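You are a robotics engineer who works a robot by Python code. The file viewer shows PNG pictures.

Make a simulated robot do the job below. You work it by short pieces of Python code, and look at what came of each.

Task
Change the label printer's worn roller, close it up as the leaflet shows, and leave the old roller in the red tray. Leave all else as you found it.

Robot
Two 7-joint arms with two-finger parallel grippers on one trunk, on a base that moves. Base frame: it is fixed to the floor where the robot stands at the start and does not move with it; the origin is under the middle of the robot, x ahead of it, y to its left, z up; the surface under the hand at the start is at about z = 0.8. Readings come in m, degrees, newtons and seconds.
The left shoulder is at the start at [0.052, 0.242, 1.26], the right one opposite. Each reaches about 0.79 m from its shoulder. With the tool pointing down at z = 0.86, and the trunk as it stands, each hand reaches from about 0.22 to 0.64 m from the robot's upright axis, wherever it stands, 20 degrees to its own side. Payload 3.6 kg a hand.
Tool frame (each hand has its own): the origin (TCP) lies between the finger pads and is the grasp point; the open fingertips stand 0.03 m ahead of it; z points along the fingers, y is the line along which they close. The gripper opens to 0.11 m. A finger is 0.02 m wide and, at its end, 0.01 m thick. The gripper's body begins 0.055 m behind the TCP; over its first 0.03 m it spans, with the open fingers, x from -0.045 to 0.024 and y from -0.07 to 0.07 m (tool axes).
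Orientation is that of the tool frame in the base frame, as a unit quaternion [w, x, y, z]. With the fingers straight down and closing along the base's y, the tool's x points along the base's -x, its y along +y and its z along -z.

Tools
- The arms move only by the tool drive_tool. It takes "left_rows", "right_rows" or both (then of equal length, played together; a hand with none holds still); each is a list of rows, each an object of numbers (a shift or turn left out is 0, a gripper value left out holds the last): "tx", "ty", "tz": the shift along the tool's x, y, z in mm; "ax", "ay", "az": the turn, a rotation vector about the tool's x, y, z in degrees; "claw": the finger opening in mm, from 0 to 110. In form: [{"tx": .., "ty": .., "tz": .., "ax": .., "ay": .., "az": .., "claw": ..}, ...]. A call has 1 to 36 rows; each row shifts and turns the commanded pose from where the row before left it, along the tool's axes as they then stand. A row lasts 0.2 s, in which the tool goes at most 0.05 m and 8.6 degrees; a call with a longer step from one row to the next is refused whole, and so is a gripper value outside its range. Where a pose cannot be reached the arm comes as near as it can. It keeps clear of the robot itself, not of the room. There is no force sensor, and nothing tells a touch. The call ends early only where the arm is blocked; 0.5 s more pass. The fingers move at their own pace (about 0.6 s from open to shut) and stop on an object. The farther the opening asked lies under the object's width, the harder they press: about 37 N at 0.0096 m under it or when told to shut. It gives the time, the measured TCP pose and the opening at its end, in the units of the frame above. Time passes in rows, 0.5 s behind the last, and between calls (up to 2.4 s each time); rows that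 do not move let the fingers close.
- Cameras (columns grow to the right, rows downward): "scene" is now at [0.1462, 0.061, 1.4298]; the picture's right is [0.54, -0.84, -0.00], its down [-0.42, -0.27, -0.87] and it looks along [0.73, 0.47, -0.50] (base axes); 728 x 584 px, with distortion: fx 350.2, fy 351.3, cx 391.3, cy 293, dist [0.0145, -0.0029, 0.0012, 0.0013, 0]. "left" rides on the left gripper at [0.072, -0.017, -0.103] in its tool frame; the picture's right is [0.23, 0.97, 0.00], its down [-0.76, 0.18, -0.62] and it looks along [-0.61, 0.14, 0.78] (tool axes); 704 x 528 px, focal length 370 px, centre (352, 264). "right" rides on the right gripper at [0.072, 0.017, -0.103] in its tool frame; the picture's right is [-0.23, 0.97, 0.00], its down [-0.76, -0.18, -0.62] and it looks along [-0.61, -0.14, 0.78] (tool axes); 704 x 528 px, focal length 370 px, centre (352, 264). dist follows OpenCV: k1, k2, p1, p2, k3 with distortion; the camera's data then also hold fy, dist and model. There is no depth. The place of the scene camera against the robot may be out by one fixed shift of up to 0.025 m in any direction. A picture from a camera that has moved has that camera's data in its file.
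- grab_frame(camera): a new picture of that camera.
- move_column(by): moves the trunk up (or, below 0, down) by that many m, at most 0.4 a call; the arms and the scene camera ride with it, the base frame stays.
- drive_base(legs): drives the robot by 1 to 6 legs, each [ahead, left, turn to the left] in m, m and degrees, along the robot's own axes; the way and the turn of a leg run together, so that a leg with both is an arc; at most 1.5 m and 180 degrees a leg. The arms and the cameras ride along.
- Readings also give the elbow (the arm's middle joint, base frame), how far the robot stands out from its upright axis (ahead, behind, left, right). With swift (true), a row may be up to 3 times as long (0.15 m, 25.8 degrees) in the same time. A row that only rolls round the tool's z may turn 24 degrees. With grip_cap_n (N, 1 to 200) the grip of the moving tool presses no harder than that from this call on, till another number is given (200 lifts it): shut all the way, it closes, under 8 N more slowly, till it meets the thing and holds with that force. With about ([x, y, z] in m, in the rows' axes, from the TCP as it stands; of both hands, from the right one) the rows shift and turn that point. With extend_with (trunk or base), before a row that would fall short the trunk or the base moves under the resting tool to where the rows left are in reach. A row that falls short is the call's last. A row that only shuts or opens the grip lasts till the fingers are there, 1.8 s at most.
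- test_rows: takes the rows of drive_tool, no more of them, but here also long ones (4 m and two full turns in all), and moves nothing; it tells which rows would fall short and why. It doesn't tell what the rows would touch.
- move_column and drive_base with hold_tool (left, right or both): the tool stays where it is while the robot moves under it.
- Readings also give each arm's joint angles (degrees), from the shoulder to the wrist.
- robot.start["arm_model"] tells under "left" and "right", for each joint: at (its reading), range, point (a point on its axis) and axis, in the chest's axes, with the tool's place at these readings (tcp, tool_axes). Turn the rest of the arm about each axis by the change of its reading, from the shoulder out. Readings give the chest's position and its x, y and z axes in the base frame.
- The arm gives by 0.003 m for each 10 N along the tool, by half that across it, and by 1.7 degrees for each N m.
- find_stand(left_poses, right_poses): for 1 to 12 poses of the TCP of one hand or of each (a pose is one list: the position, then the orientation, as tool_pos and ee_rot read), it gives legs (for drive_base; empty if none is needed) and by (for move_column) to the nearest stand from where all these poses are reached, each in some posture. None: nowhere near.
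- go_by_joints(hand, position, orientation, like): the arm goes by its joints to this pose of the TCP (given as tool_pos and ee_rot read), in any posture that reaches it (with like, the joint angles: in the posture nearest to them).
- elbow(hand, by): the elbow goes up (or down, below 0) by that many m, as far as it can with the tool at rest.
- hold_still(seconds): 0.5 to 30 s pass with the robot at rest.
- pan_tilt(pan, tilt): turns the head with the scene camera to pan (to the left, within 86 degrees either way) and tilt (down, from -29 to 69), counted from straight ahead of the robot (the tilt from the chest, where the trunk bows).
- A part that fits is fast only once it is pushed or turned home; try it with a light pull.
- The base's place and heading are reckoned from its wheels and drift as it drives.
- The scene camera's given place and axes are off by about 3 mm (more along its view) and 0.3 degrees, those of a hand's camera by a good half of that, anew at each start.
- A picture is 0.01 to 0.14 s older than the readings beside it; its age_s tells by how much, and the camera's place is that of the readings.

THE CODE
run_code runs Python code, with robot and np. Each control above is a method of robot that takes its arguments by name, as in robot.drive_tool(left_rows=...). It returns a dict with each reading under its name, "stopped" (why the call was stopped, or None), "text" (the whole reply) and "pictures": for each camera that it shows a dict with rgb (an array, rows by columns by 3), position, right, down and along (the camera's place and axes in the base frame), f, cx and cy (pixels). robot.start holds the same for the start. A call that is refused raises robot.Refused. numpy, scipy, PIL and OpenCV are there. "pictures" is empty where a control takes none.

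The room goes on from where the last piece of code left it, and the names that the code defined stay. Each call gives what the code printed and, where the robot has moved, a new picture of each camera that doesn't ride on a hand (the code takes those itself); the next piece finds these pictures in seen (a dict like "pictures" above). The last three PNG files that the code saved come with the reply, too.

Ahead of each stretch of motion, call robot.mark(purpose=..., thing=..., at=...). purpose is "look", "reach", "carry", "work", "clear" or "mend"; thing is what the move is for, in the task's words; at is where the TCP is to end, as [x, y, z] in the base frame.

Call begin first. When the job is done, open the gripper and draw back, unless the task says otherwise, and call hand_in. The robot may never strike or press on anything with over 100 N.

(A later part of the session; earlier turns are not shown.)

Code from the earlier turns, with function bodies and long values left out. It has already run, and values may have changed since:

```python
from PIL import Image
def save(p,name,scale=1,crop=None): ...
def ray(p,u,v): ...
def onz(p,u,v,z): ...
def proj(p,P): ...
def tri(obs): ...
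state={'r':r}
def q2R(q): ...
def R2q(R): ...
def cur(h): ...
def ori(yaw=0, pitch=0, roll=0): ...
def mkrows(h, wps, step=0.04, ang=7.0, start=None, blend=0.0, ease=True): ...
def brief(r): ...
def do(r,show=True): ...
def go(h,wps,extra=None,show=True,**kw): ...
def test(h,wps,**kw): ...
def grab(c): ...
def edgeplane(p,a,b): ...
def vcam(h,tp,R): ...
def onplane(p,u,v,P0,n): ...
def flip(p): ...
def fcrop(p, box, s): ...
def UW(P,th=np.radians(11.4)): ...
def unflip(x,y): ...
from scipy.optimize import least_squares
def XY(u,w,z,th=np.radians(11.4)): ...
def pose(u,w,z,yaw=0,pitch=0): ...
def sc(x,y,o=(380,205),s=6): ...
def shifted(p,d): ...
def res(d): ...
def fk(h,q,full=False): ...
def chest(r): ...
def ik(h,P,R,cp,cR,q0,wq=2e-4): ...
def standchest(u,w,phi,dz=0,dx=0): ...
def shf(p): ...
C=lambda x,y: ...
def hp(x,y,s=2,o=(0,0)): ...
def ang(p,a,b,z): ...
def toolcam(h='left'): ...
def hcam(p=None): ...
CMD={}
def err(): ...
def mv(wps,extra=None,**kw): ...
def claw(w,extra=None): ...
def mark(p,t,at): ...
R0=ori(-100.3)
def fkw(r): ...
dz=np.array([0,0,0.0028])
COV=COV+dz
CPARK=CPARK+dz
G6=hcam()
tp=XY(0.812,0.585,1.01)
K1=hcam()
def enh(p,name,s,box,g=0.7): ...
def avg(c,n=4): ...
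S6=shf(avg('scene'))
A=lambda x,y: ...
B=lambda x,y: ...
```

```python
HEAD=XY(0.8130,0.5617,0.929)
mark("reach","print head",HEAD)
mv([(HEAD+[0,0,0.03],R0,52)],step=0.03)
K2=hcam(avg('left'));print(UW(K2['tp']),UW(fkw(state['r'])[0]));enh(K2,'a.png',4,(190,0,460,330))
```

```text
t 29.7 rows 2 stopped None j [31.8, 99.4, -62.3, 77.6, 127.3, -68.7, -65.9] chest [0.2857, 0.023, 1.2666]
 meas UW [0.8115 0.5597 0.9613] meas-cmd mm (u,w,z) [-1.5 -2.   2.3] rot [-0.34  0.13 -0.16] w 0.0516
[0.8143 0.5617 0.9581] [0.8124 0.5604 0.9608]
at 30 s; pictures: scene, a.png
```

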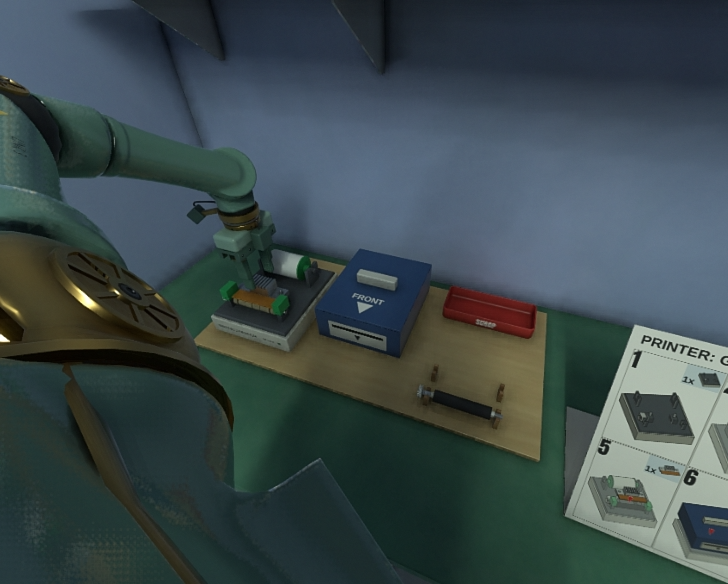

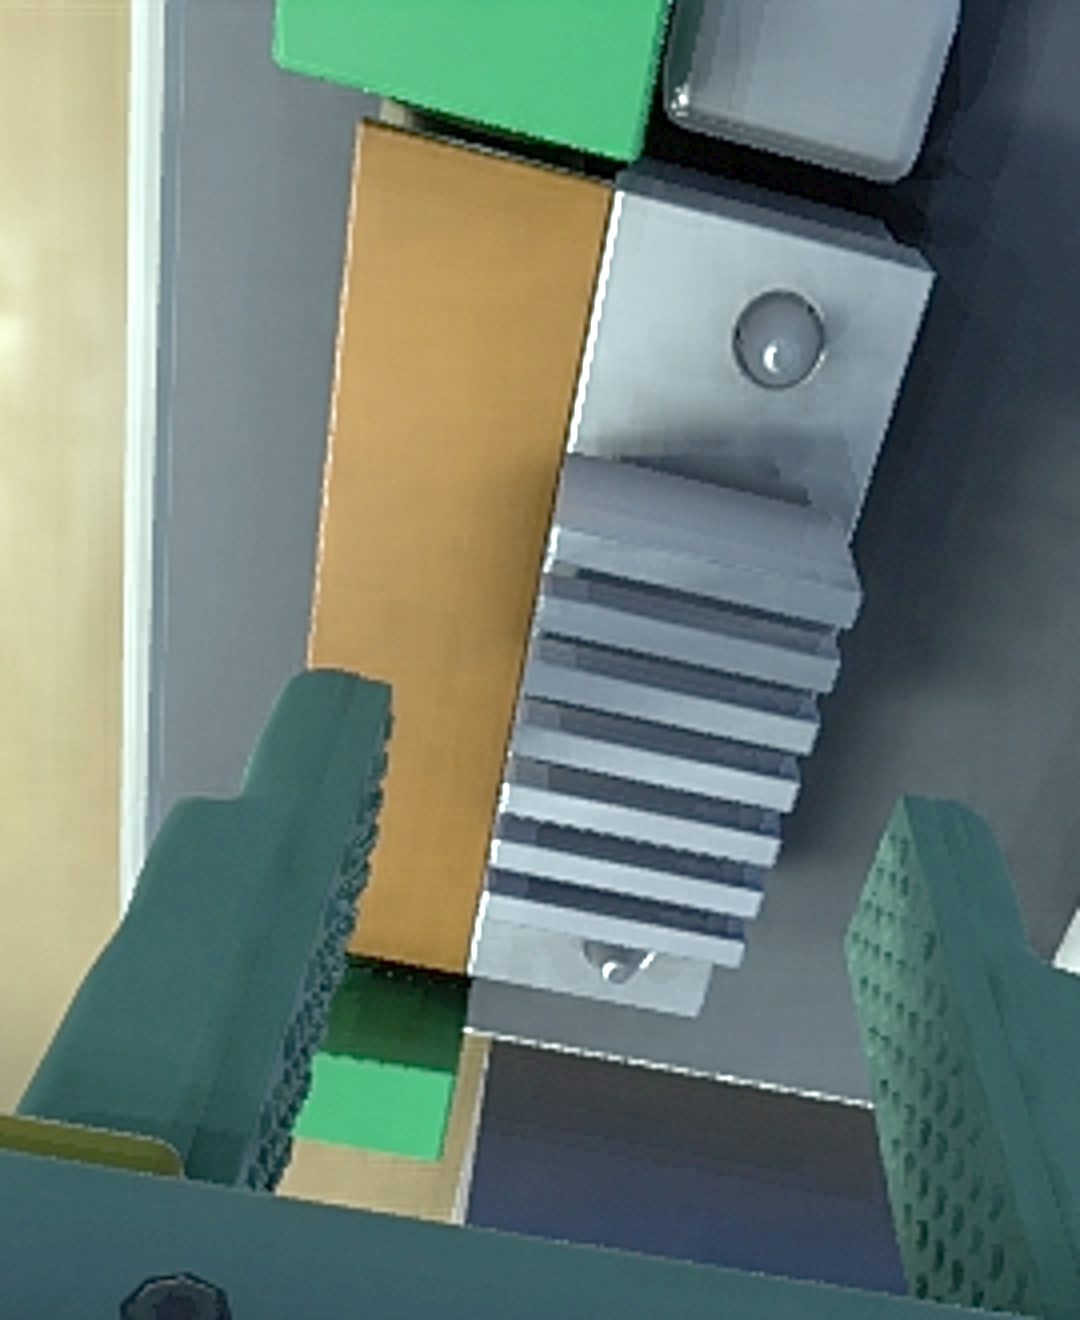

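```python
C=lambda x,y:(K2,*sc(x,y,(190,0),4))
for n,o in dict(hsFL=[C(553,530),B(470,708)],hsBL=[C(862,596),B(755,772)],hsBR=[C(741,966),B(655,1124)],hsFR=[C(483,915),B(402,1081)],
 plFL=[C(360,121),B(294,346)],plBL=[C(936,273),B(822,477)],plBR=[C(698,1016),B(622,1185)],plMR=[C(470,974),B(392,1143)],
 clLFR=[C(273,64),B(224,313)],clLBR=[C(636,162),B(543,395)],clRBR=[C(441,1160),B(364,1326)],clRBL=[C(457,1071),B(380,1237)],pinL=[C(779,339),B(682,535)]).items():
    X,e=tri(o);print(n,UW(X),e,'tool',K2['tR'].inv().apply(X-K2['tp']))
for z in(.917,.92): print([K2['tR'].inv().apply(onz(*C(x,y),z)-K2['tp']) for x,y in[(553,530),(862,596),(741,966),(483,915)]])
print(ang(K2,C(470,974)[1:],C(618,195)[1:],.895),ang(K2,C(698,1016)[1:],C(936,273)[1:],.895),ang(K1,B(392,1143)[1:],B(530,405)[1:],.895))
```

```text
hsFL [0.7999 0.5717 0.8883] [array([-1.6, -0.7]), array([1.2, 0.5])] tool [ 0.0105 -0.014   0.0698]
hsBL [0.8293 0.5867 0.9271] [array([-0.3, -1.4]), array([0.2, 1. ])] tool [0.0249 0.0154 0.0309]
hsBR [0.8294 0.545  0.9308] [array([-0.3,  0.3]), array([ 0.2, -0.2])] tool [-0.0168  0.0149  0.0274]
hsFR [0.8008 0.5296 0.9083] [array([-1.8, -0. ]), array([1.4, 0. ])] tool [-0.0317 -0.0139  0.05  ]
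plFL [0.7725 0.606  0.8839] [array([-1.3,  0.3]), array([ 1. , -0.2])] tool [ 0.0453 -0.0409  0.0742]
plBL [0.832  0.6098 0.8982] [array([-0.9, -1.3]), array([0.7, 0.9])] tool [0.0481 0.0186 0.0597]
plBR [0.8324 0.518  0.9042] [array([-0.4,  0.2]), array([ 0.3, -0.2])] tool [-0.0437  0.0175  0.054 ]
plMR [0.8012 0.5115 0.8961] [array([-1.3, -0.1]), array([1. , 0.1])] tool [-0.0498 -0.0137  0.0623]
clLFR [0.7666 0.611  0.9002] [array([-1. ,  0.4]), array([ 0.7, -0.3])] tool [ 0.0503 -0.0467  0.0579]
clLBR [0.8004 0.6127 0.9071] [array([-1.5, -0.5]), array([1.1, 0.3])] tool [ 0.0514 -0.013   0.0509]
clRBR [0.8023 0.4908 0.9119] [array([-1.2, -0.1]), array([1. , 0.1])] tool [-0.0705 -0.013   0.0466]
clRBL [0.802  0.5032 0.9072] [array([-1.2, -0.1]), array([1. , 0.1])] tool [-0.0581 -0.0131  0.0512]
pinL [0.8191 0.5993 0.8943] [array([-1. , -0.9]), array([0.7, 0.7])] tool [0.0378 0.0055 0.0636]
[array([ 0.0204, -0.0136,  0.0411]), array([0.021, 0.018, 0.041]), array([-0.0258,  0.0182,  0.0412]), array([-0.0257, -0.0132,  0.0413])]
[array([ 0.0214, -0.0137,  0.0381]), array([0.022 , 0.0173, 0.038 ]), array([-0.0238,  0.0175,  0.0381]), array([-0.0237, -0.0132,  0.0382])]
(np.float64(79.65010856408877), array([0.8019, 0.5108, 0.895 ]), array([0.8002, 0.6079, 0.895 ])) (np.float64(79.4162583684985), array([0.8346, 0.5116, 0.895 ]), array([0.8332, 0.609 , 0.895 ])) (np.float64(79.5529937334436), array([0.8005, 0.5107, 0.895 ]), array([0.7989, 0.6088, 0.895 ]))
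at 30 s; pictures: none, as the robot has not moved
```

```python
HEAD=XY(0.8150,0.5612,0.929)
mark("reach","print head",HEAD)
mv([(HEAD,R0,46)],step=0.015)
K3=hcam(avg('left'))
claw(0)
K4=hcam(avg('left'));HEADr=state['r'];print(UW(K4['tp']),UW(fkw(state['r'])[0]));enh(K3,'a.png',2,(0,0,704,350));enh(K4,'b.png',2,(0,0,704,350))
```

```text
t 30.7 rows 4 stopped None j [30.8, 95.6, -63.3, 74.5, 125.6, -66.0, -67.3] chest [0.2858, 0.023, 1.2666]
 meas UW [0.815  0.5605 0.93  ] meas-cmd mm (u,w,z) [-0.  -0.7  1. ] rot [-0.34  0.13 -0.16] w 0.0458
t 31.3 stopped None
 meas UW [0.816  0.5611 0.929 ] meas-cmd mm (u,w,z) [ 1.  -0.1  0. ] rot [-0.34  0.13 -0.16] w 0.031
[0.8161 0.5619 0.9286] [0.8144 0.5604 0.9315]
at 31 s; pictures: scene, a.png, b.png
```

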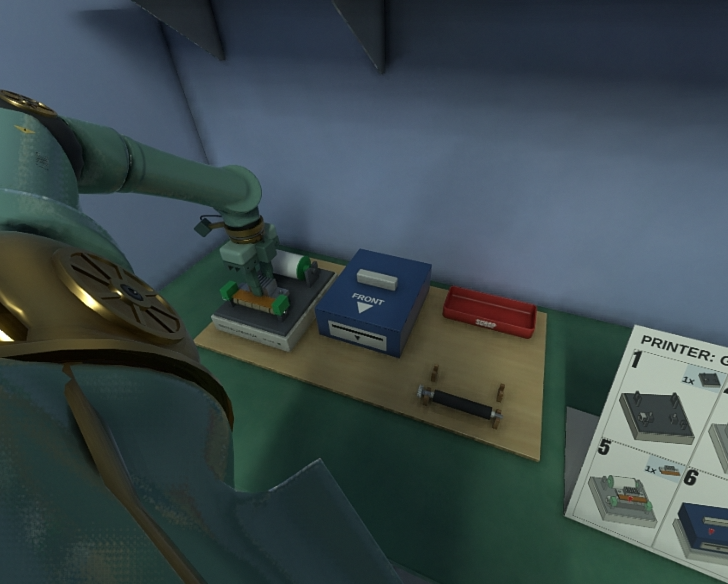

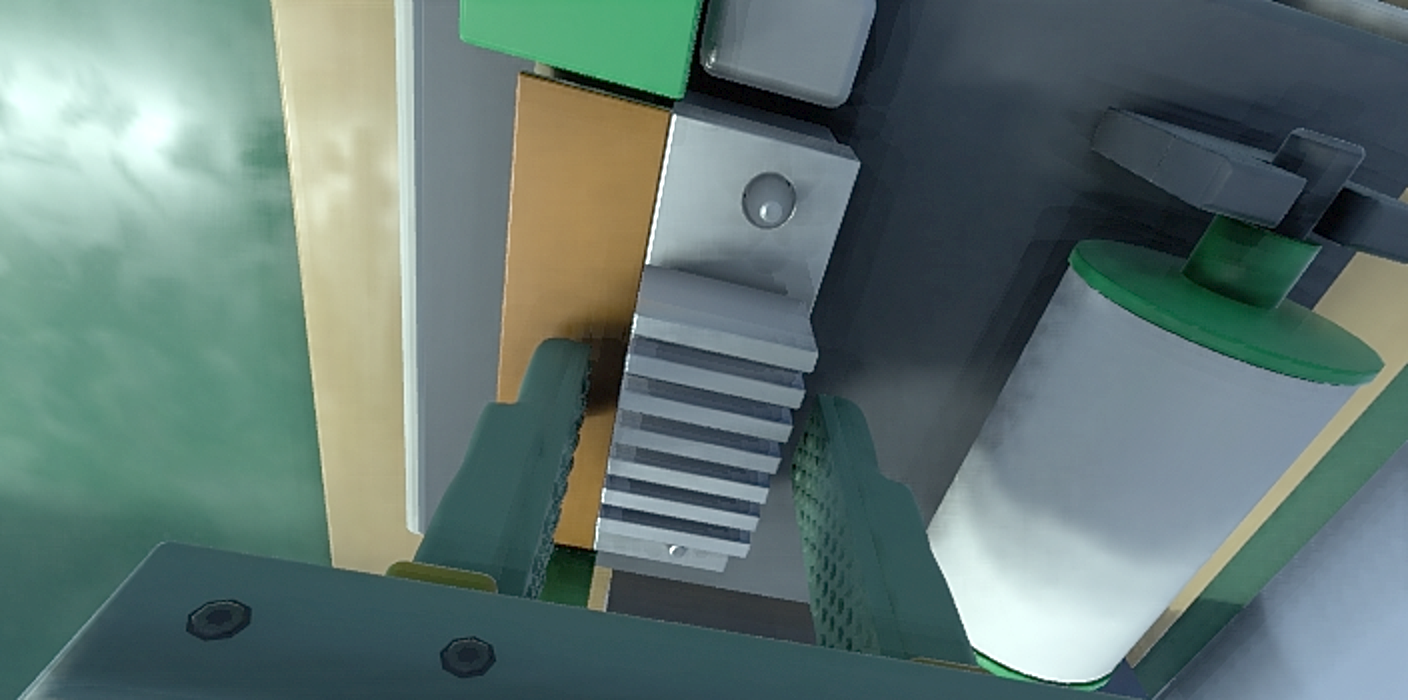

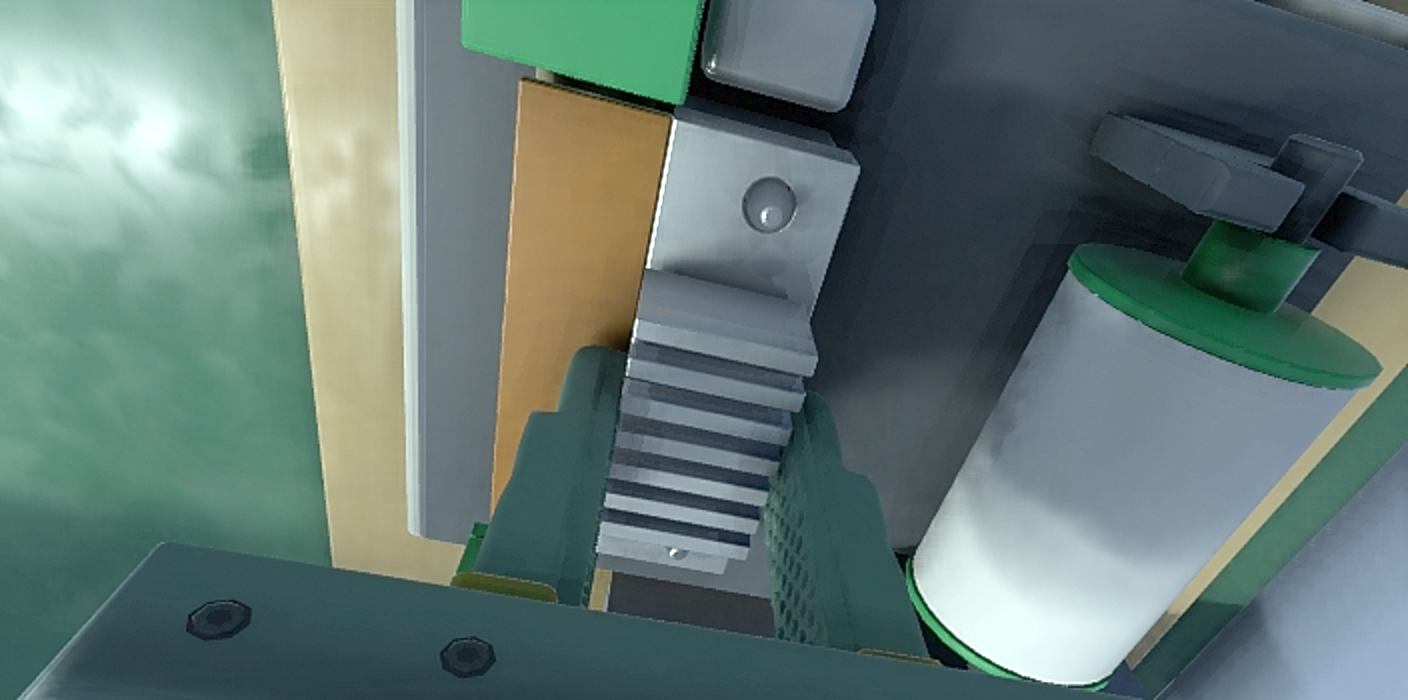

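```python
mark("work","print head",HEAD+[0,0,0.02])
mv([(HEAD+[0,0,0.02],R0)],step=0.004)
K5=hcam(avg('left'));print(UW(K5['tp']),UW(fkw(state['r'])[0]));enh(K5,'a.png',2,(0,0,704,350))
enh(avg('scene'),'b.png',8,(205,235,340,355))
```

```text
t 32.9 rows 7 stopped None j [31.3, 97.8, -62.2, 76.2, 126.6, -68.2, -66.2] chest [0.2859, 0.0231, 1.2666]
 meas UW [0.8147 0.5607 0.9496] meas-cmd mm (u,w,z) [-0.3 -0.5  0.6] rot [-0.34  0.13 -0.16] w 0.031
[0.8167 0.562  0.9476] [0.8146 0.56   0.9504]
at 33 s; pictures: scene, a.png, b.png
```

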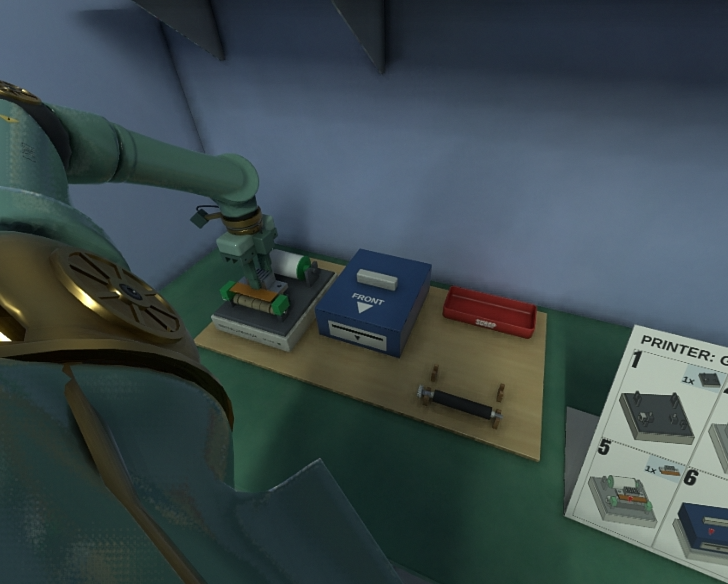

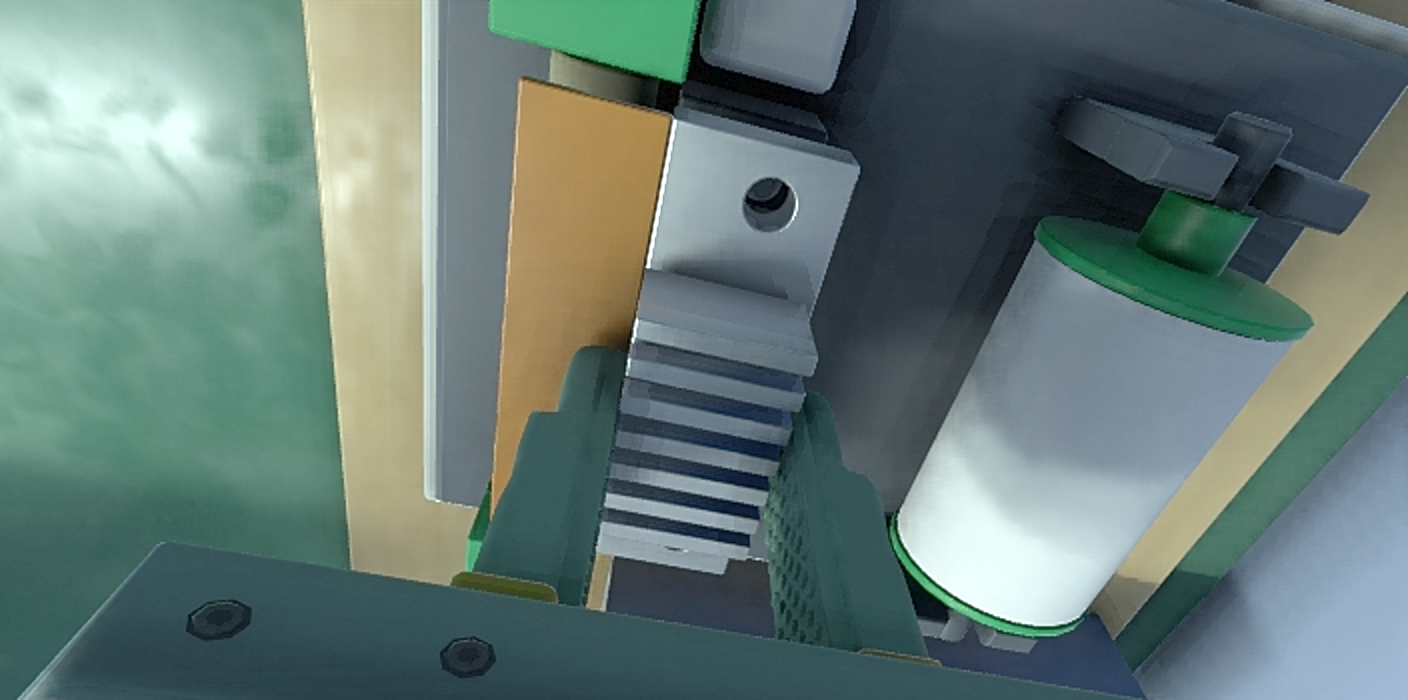

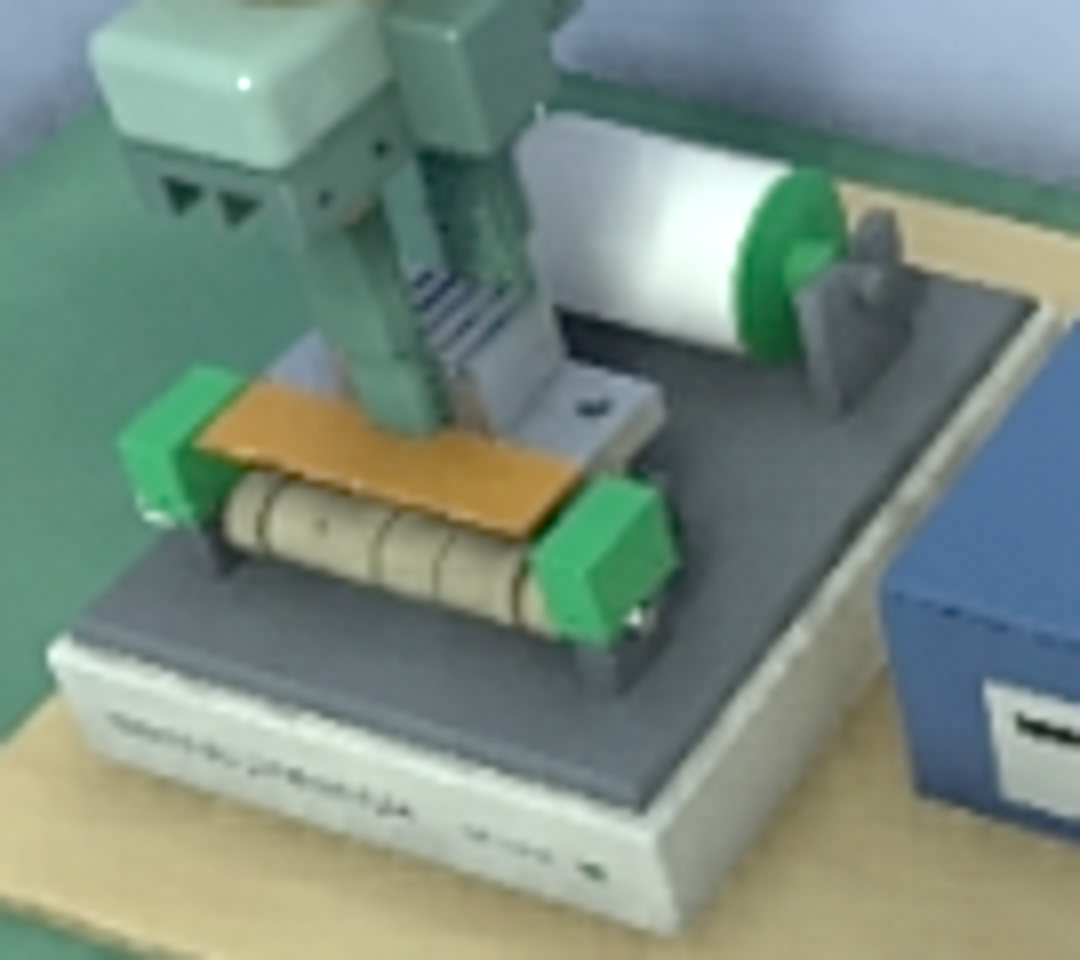

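```python
def vdrop(p,top,bot,z):
    X=onz(p,*top,z);f=least_squares(lambda h:proj(p,X-[0,0,h[0]])[0]-bot,[0.01]);return f.x[0],f.fun
print(vdrop(K2,C(936,273)[1:],C(885,222)[1:],.895),vdrop(K5,hp(860,170),hp(850,150),.915))
sv=shf(avg('scene'));print(vdrop(sv,sc(663,386,(205,235),8),sc(667,423,(205,235),8),.915))
enh(K5,'a.png',8,(320,20,450,130))
```

```text
(np.float64(0.032974063698210467), array([ 2.7288, -1.874 ])) (np.float64(0.014186725257196617), array([-0.9928,  0.6311]))
(np.float64(0.012398642630506608), array([ 0.6637, -0.1725]))
at 33 s; pictures: a.png
```

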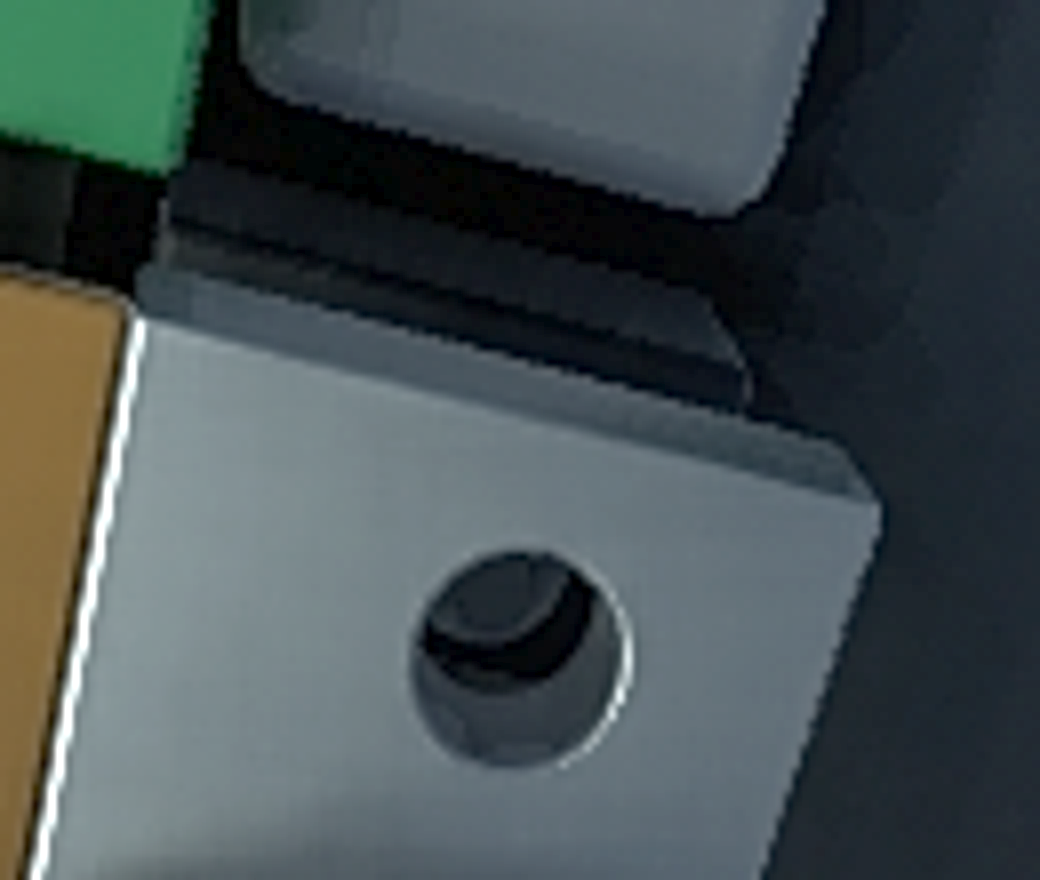

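```python
HPARK=XY(0.755,0.285,0.8495)
mark("carry","print head",HPARK)
mv([(HEAD+[0,0,0.058],R0),(XY(0.765,0.40,0.975),R0),(HPARK+[0,0,0.06],R0),(HPARK+[0,0,0.010],R0)],blend=0.6)
f0=fkw(state['r'])[0];P0=hcam(avg('left'))
mv([(HPARK,R0)],step=0.004)
f1=fkw(state['r'])[0];P1=hcam(avg('left'));print(UW(f0),UW(f1),UW(P0['tp']),UW(P1['tp']))
enh(P1,'a.png',2,(0,0,704,350))
```

```text
t 35.5 rows 11 stopped None j [25.2, 71.7, -48.6, 106.7, 88.5, -83.3, -4.2] chest [0.2859, 0.0229, 1.2666]
 meas UW [0.7552 0.2841 0.8592] meas-cmd mm (u,w,z) [ 0.2 -0.9 -0.3] rot [-0.34  0.13 -0.16] w 0.031
t 36.4 rows 4 stopped None j [24.8, 71.1, -48.8, 105.9, 87.8, -82.7, -4.7] chest [0.285, 0.0239, 1.2656]
 meas UW [0.7539 0.2833 0.8551] meas-cmd mm (u,w,z) [-1.1 -1.7  5.6] rot [-0.34  0.13 -0.16] w 0.031
[0.7542 0.2837 0.8619] [0.7529 0.285  0.8551] [0.7547 0.2843 0.8591] [0.754  0.2846 0.8539]
at 36 s; pictures: scene, a.png
```

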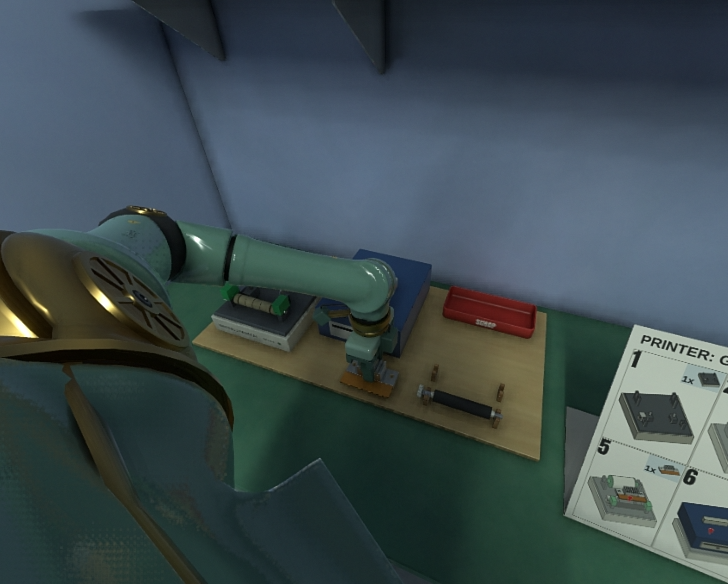

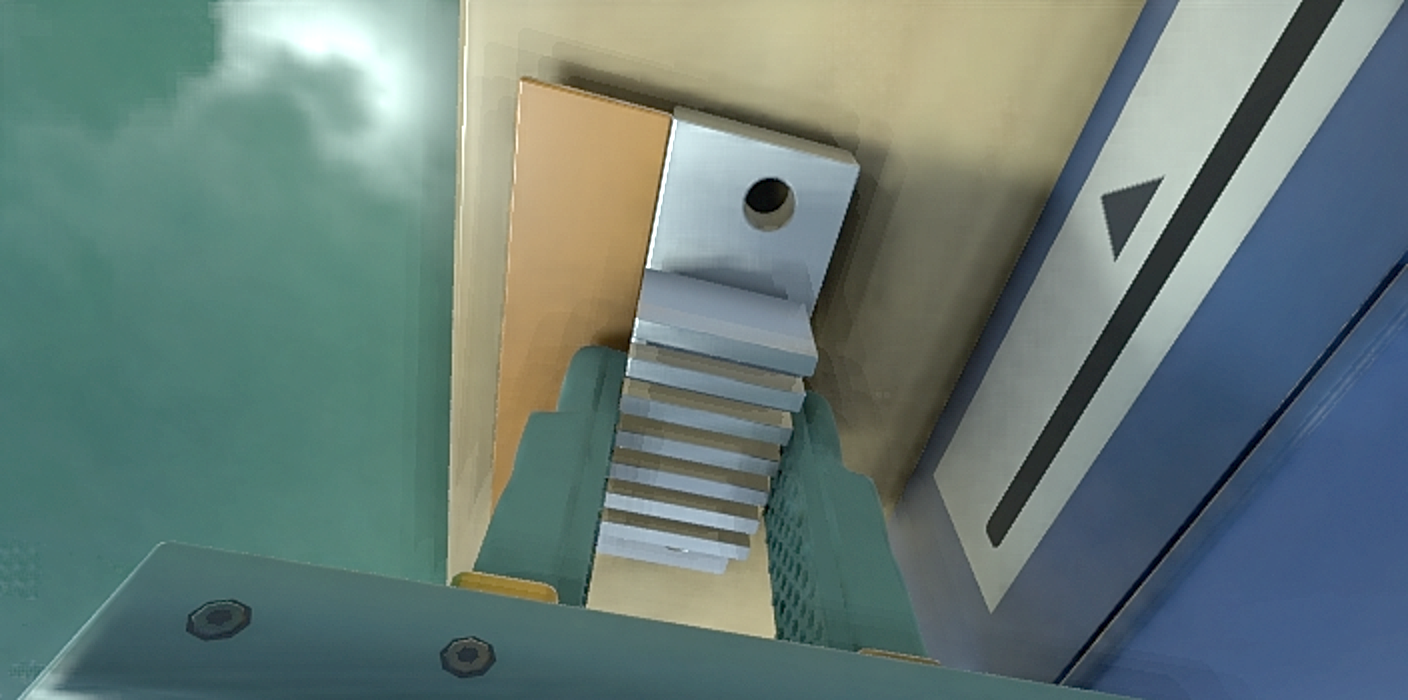

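```python
HPARK=XY(0.755,0.285,0.8535)
mark("clear","print head",HPARK+[0,0,0.05])
mv([(HPARK,R0)]);claw(46)
P2=hcam(avg('left'));enh(P2,'b.png',1.5,(0,0,704,350))
CLR=XY(0.7855,0.4995,0.927)
mark("reach","right clip",CLR)
mv([(HPARK+[0,0,0.05],R0,46),(XY(0.77,0.38,0.965),R0,50),(CLR+[0,0,0.038],R0,50)],blend=0.6)
K6=hcam(avg('left'));print(UW(K6['tp']),UW(fkw(state['r'])[0]));enh(K6,'a.png',4,(190,0,500,330))
```

```text
t 36.9 rows 1 stopped None j [24.9, 71.2, -48.8, 106.1, 87.8, -82.7, -4.5] chest [0.2863, 0.0231, 1.2661]
 meas UW [0.754  0.283  0.8551] meas-cmd mm (u,w,z) [-1.  -2.   1.6] rot [-0.34  0.13 -0.16] w 0.031
t 37.5 stopped None
 meas UW [0.7542 0.2835 0.8552] meas-cmd mm (u,w,z) [-0.8 -1.5  1.7] rot [-0.34  0.13 -0.16] w 0.0461
t 40.1 rows 9 stopped None j [28.1, 104.7, -59.5, 95.5, 120.3, -63.6, -52.0] chest [0.2854, 0.0221, 1.2649]
 meas UW [0.7855 0.4987 0.966 ] meas-cmd mm (u,w,z) [ 0.  -0.8  1. ] rot [-0.34  0.13 -0.16] w 0.05
[0.7859 0.4988 0.9636] [0.7834 0.4976 0.9661]
at 40 s; pictures: scene, b.png, a.png
```

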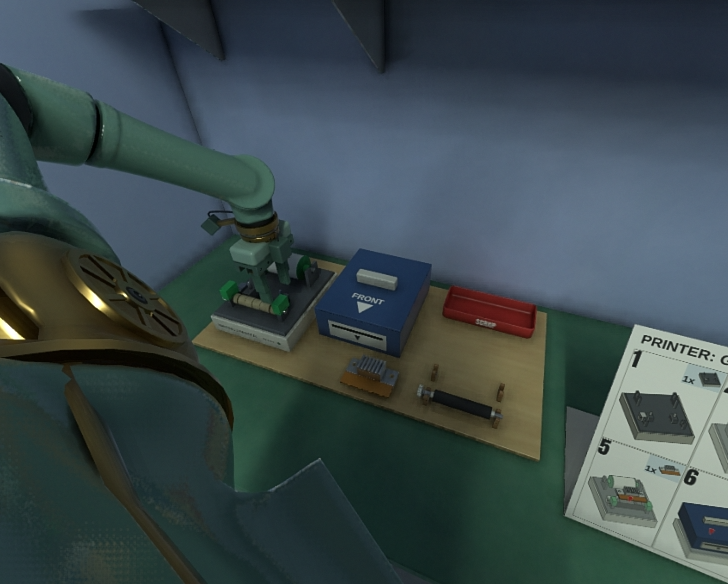

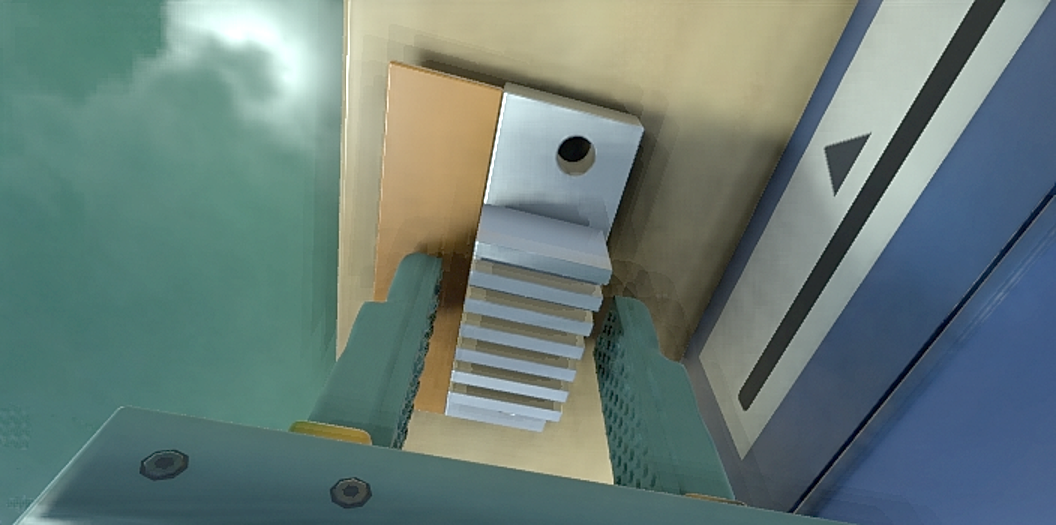

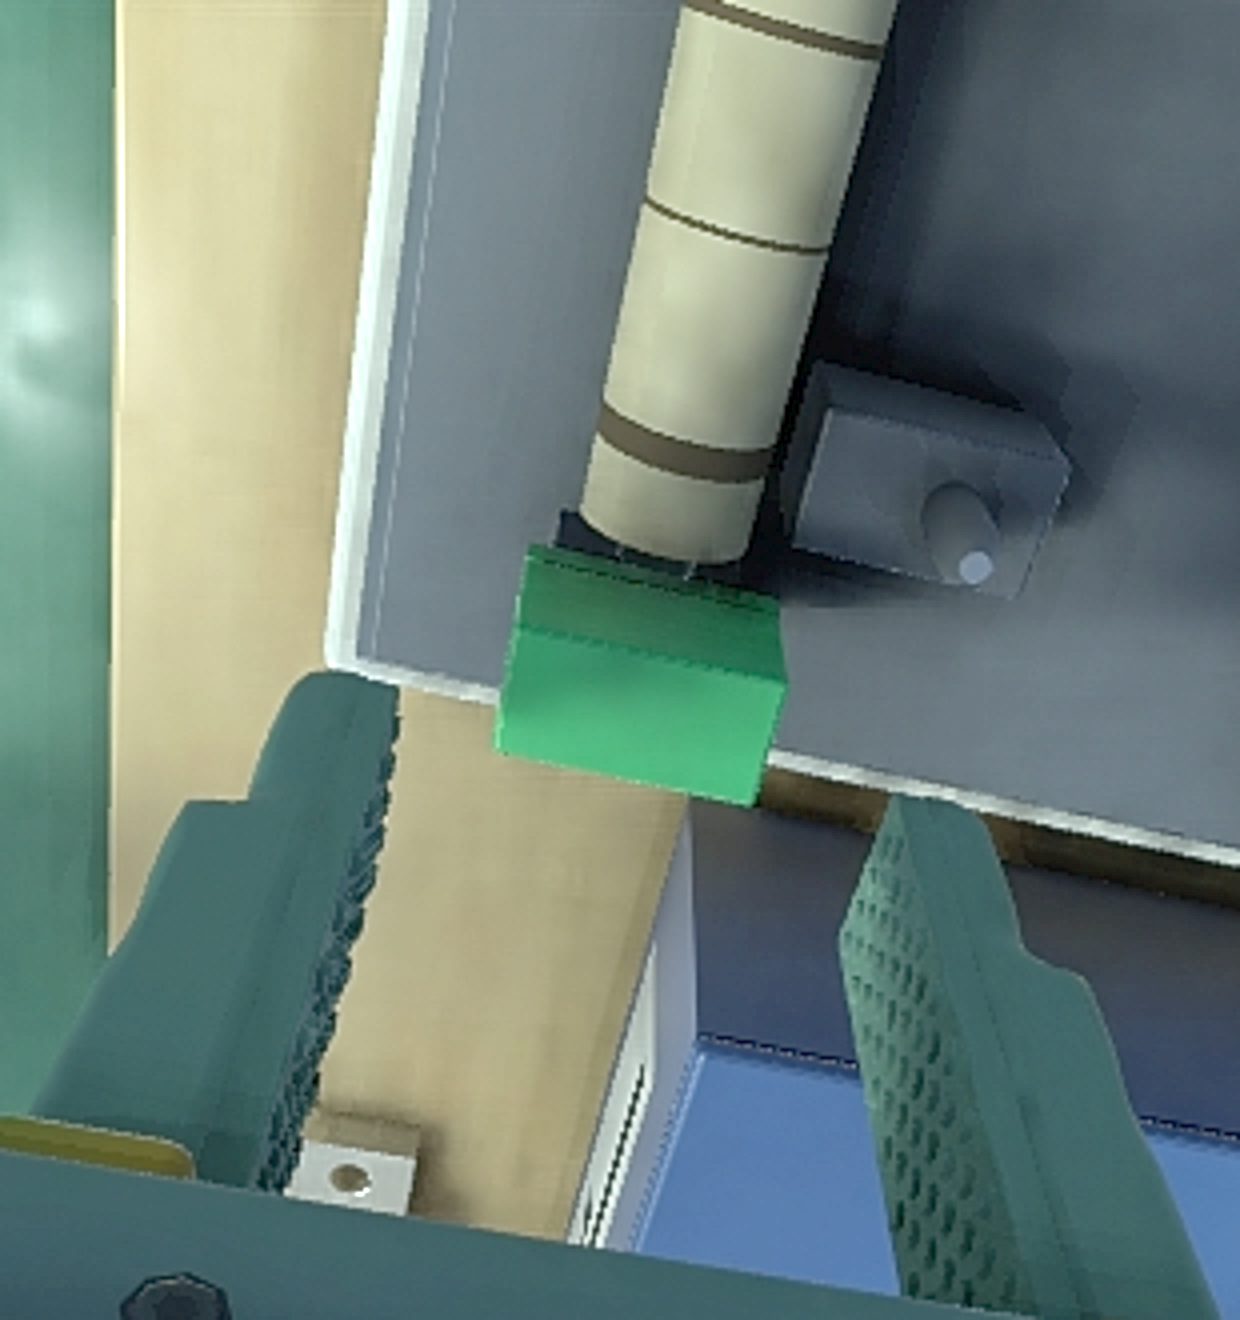

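```python
D=lambda x,y:(K6,*sc(x,y,(190,0),4))
for n,o in dict(FL=[D(518,624),B(145,1198)],FR=[D(496,750),B(137,1285)],BR=[D(755,806),B(364,1326),C(441,1160)],BL=[D(787,682),B(380,1237),C(457,1071)],FLb=[D(530,544),B(177,1097)],pinR=[D(975,567),B(535,1135),C(615,971)]).items():
    X,e=tri(o);print(n,UW(X),e,'tool',K6['tR'].inv().apply(X-K6['tp']))
print(vdrop(K6,D(518,624)[1:],D(530,544)[1:],.91),vdrop(K6,D(787,682)[1:],D(777,598)[1:],.91))
```

```text
FL [0.7699 0.5032 0.9094] [array([-1.1, -0.8]), array([0.7, 0.5])] tool [ 0.0049 -0.0158  0.0542]
FR [0.7702 0.487  0.9084] [array([-1.3, -1.1]), array([0.9, 0.7])] tool [-0.0113 -0.0158  0.0553]
BR [0.8026 0.4867 0.9074] [array([-0.6, -0.8]), array([1.1, 0.7]), array([-0.9, -0.2])] tool [-0.0121  0.0166  0.0563]
BL [0.8021 0.5024 0.9062] [array([-0.2, -0.2]), array([1. , 0.2]), array([-1.1, -0.1])] tool [0.0037 0.0163 0.0574]
FLb [0.7695 0.5027 0.8833] [array([-1.1, -0.8]), array([0.8, 0.5])] tool [ 0.0046 -0.0162  0.0804]
pinR [0.8205 0.518  0.8975] [array([-0.7, -1. ]), array([1.2, 0.9]), array([-0.9, -0.3])] tool [0.0191 0.035  0.066 ]
(np.float64(0.02475472069971465), array([0.6889, 0.1286])) (np.float64(0.024695818854373126), array([-0.7972,  0.1251]))
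at 40 s; pictures: none, as the robot has not moved
```

```python
CLR=XY(0.7858,0.4980,0.922)
mark("reach","right clip",CLR)
mv([(CLR+[0,0,0.01],R0,44),(CLR,R0,44)],step=0.02)
K7=hcam(avg('left'))
claw(0)
K8=hcam(avg('left'));print(UW(K8['tp']),UW(fkw(state['r'])[0]));enh(K7,'a.png',2,(0,0,704,350));enh(K8,'b.png',2,(0,0,704,350))
```

```text
t 41.3 rows 4 stopped None j [26.4, 99.3, -61.2, 92.0, 115.9, -59.5, -52.4] chest [0.2854, 0.022, 1.2649]
 meas UW [0.785  0.4975 0.9223] meas-cmd mm (u,w,z) [-0.8 -0.5  0.3] rot [-0.27  0.22 -0.16] w 0.0439
t 42.3 stopped None
 meas UW [0.785  0.4974 0.9228] meas-cmd mm (u,w,z) [-0.8 -0.6  0.8] rot [-0.36  0.29 -0.16] w 0.032
[0.7863 0.4978 0.9228] [0.784  0.4957 0.9234]
at 42 s; pictures: scene, a.png, b.png
```

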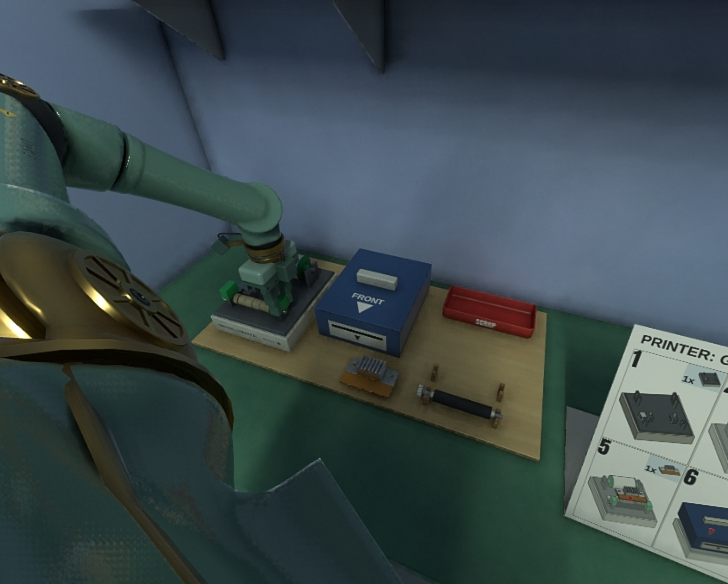

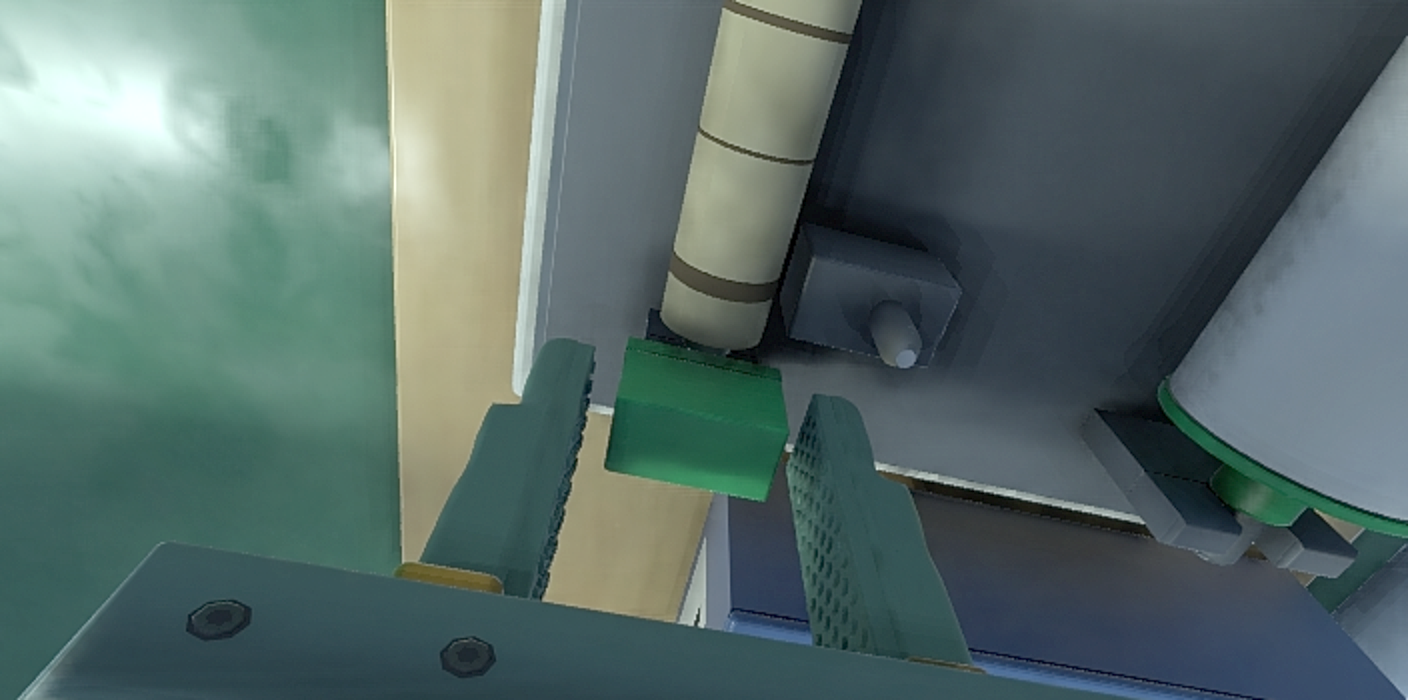

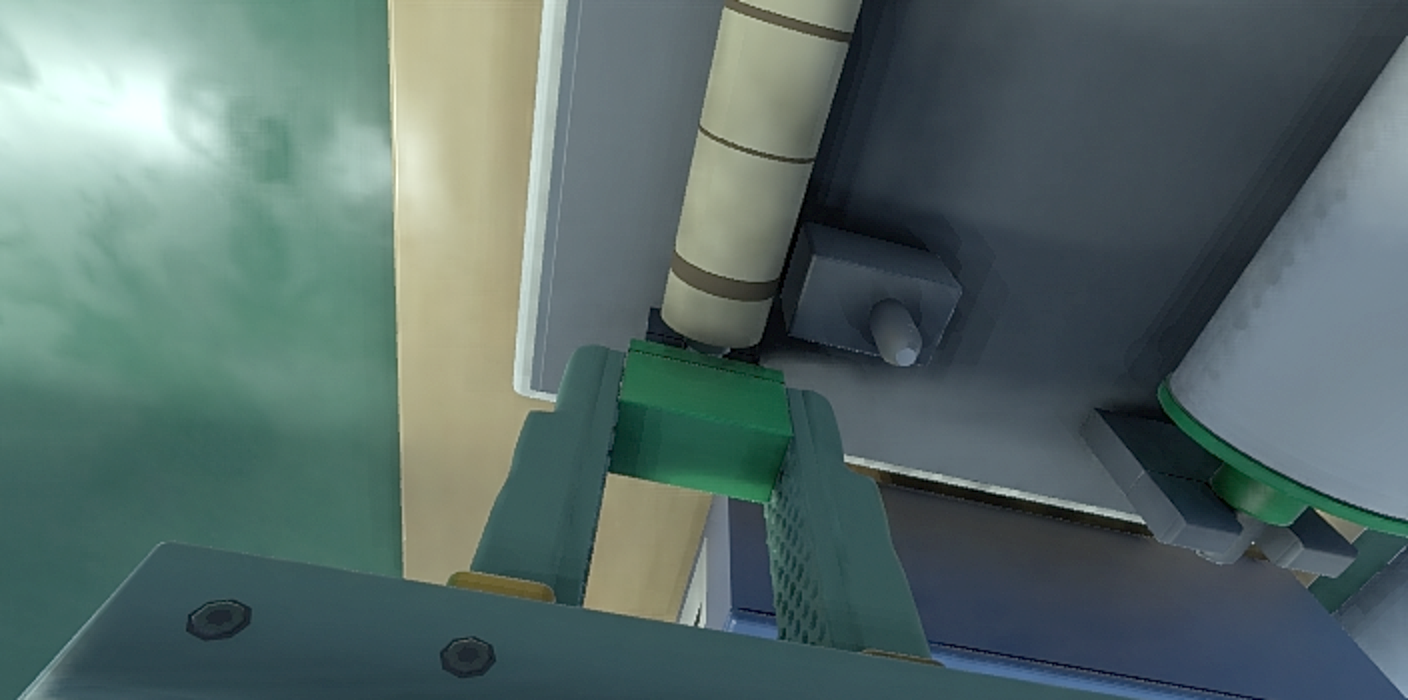

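```python
mark("work","right clip",CLR+[0,0,0.022])
mv([(CLR+[0,0,0.022],R0)],step=0.005)
K9=hcam(avg('left'));print(UW(K9['tp']),UW(fkw(state['r'])[0]));enh(K9,'a.png',5,(250,90,480,290))
enh(avg('scene'),'b.png',8,(205,235,340,355))
```

```text
t 43.8 rows 6 stopped None j [27.1, 101.8, -59.9, 93.8, 118.0, -61.9, -51.7] chest [0.2854, 0.0221, 1.2649]
 meas UW [0.786  0.4953 0.9453] meas-cmd mm (u,w,z) [ 0.2 -2.7  1.3] rot [-0.36  0.29 -0.16] w 0.032
[0.7879 0.499  0.9426] [0.7852 0.4949 0.945 ]
at 44 s; pictures: scene, a.png, b.png
```

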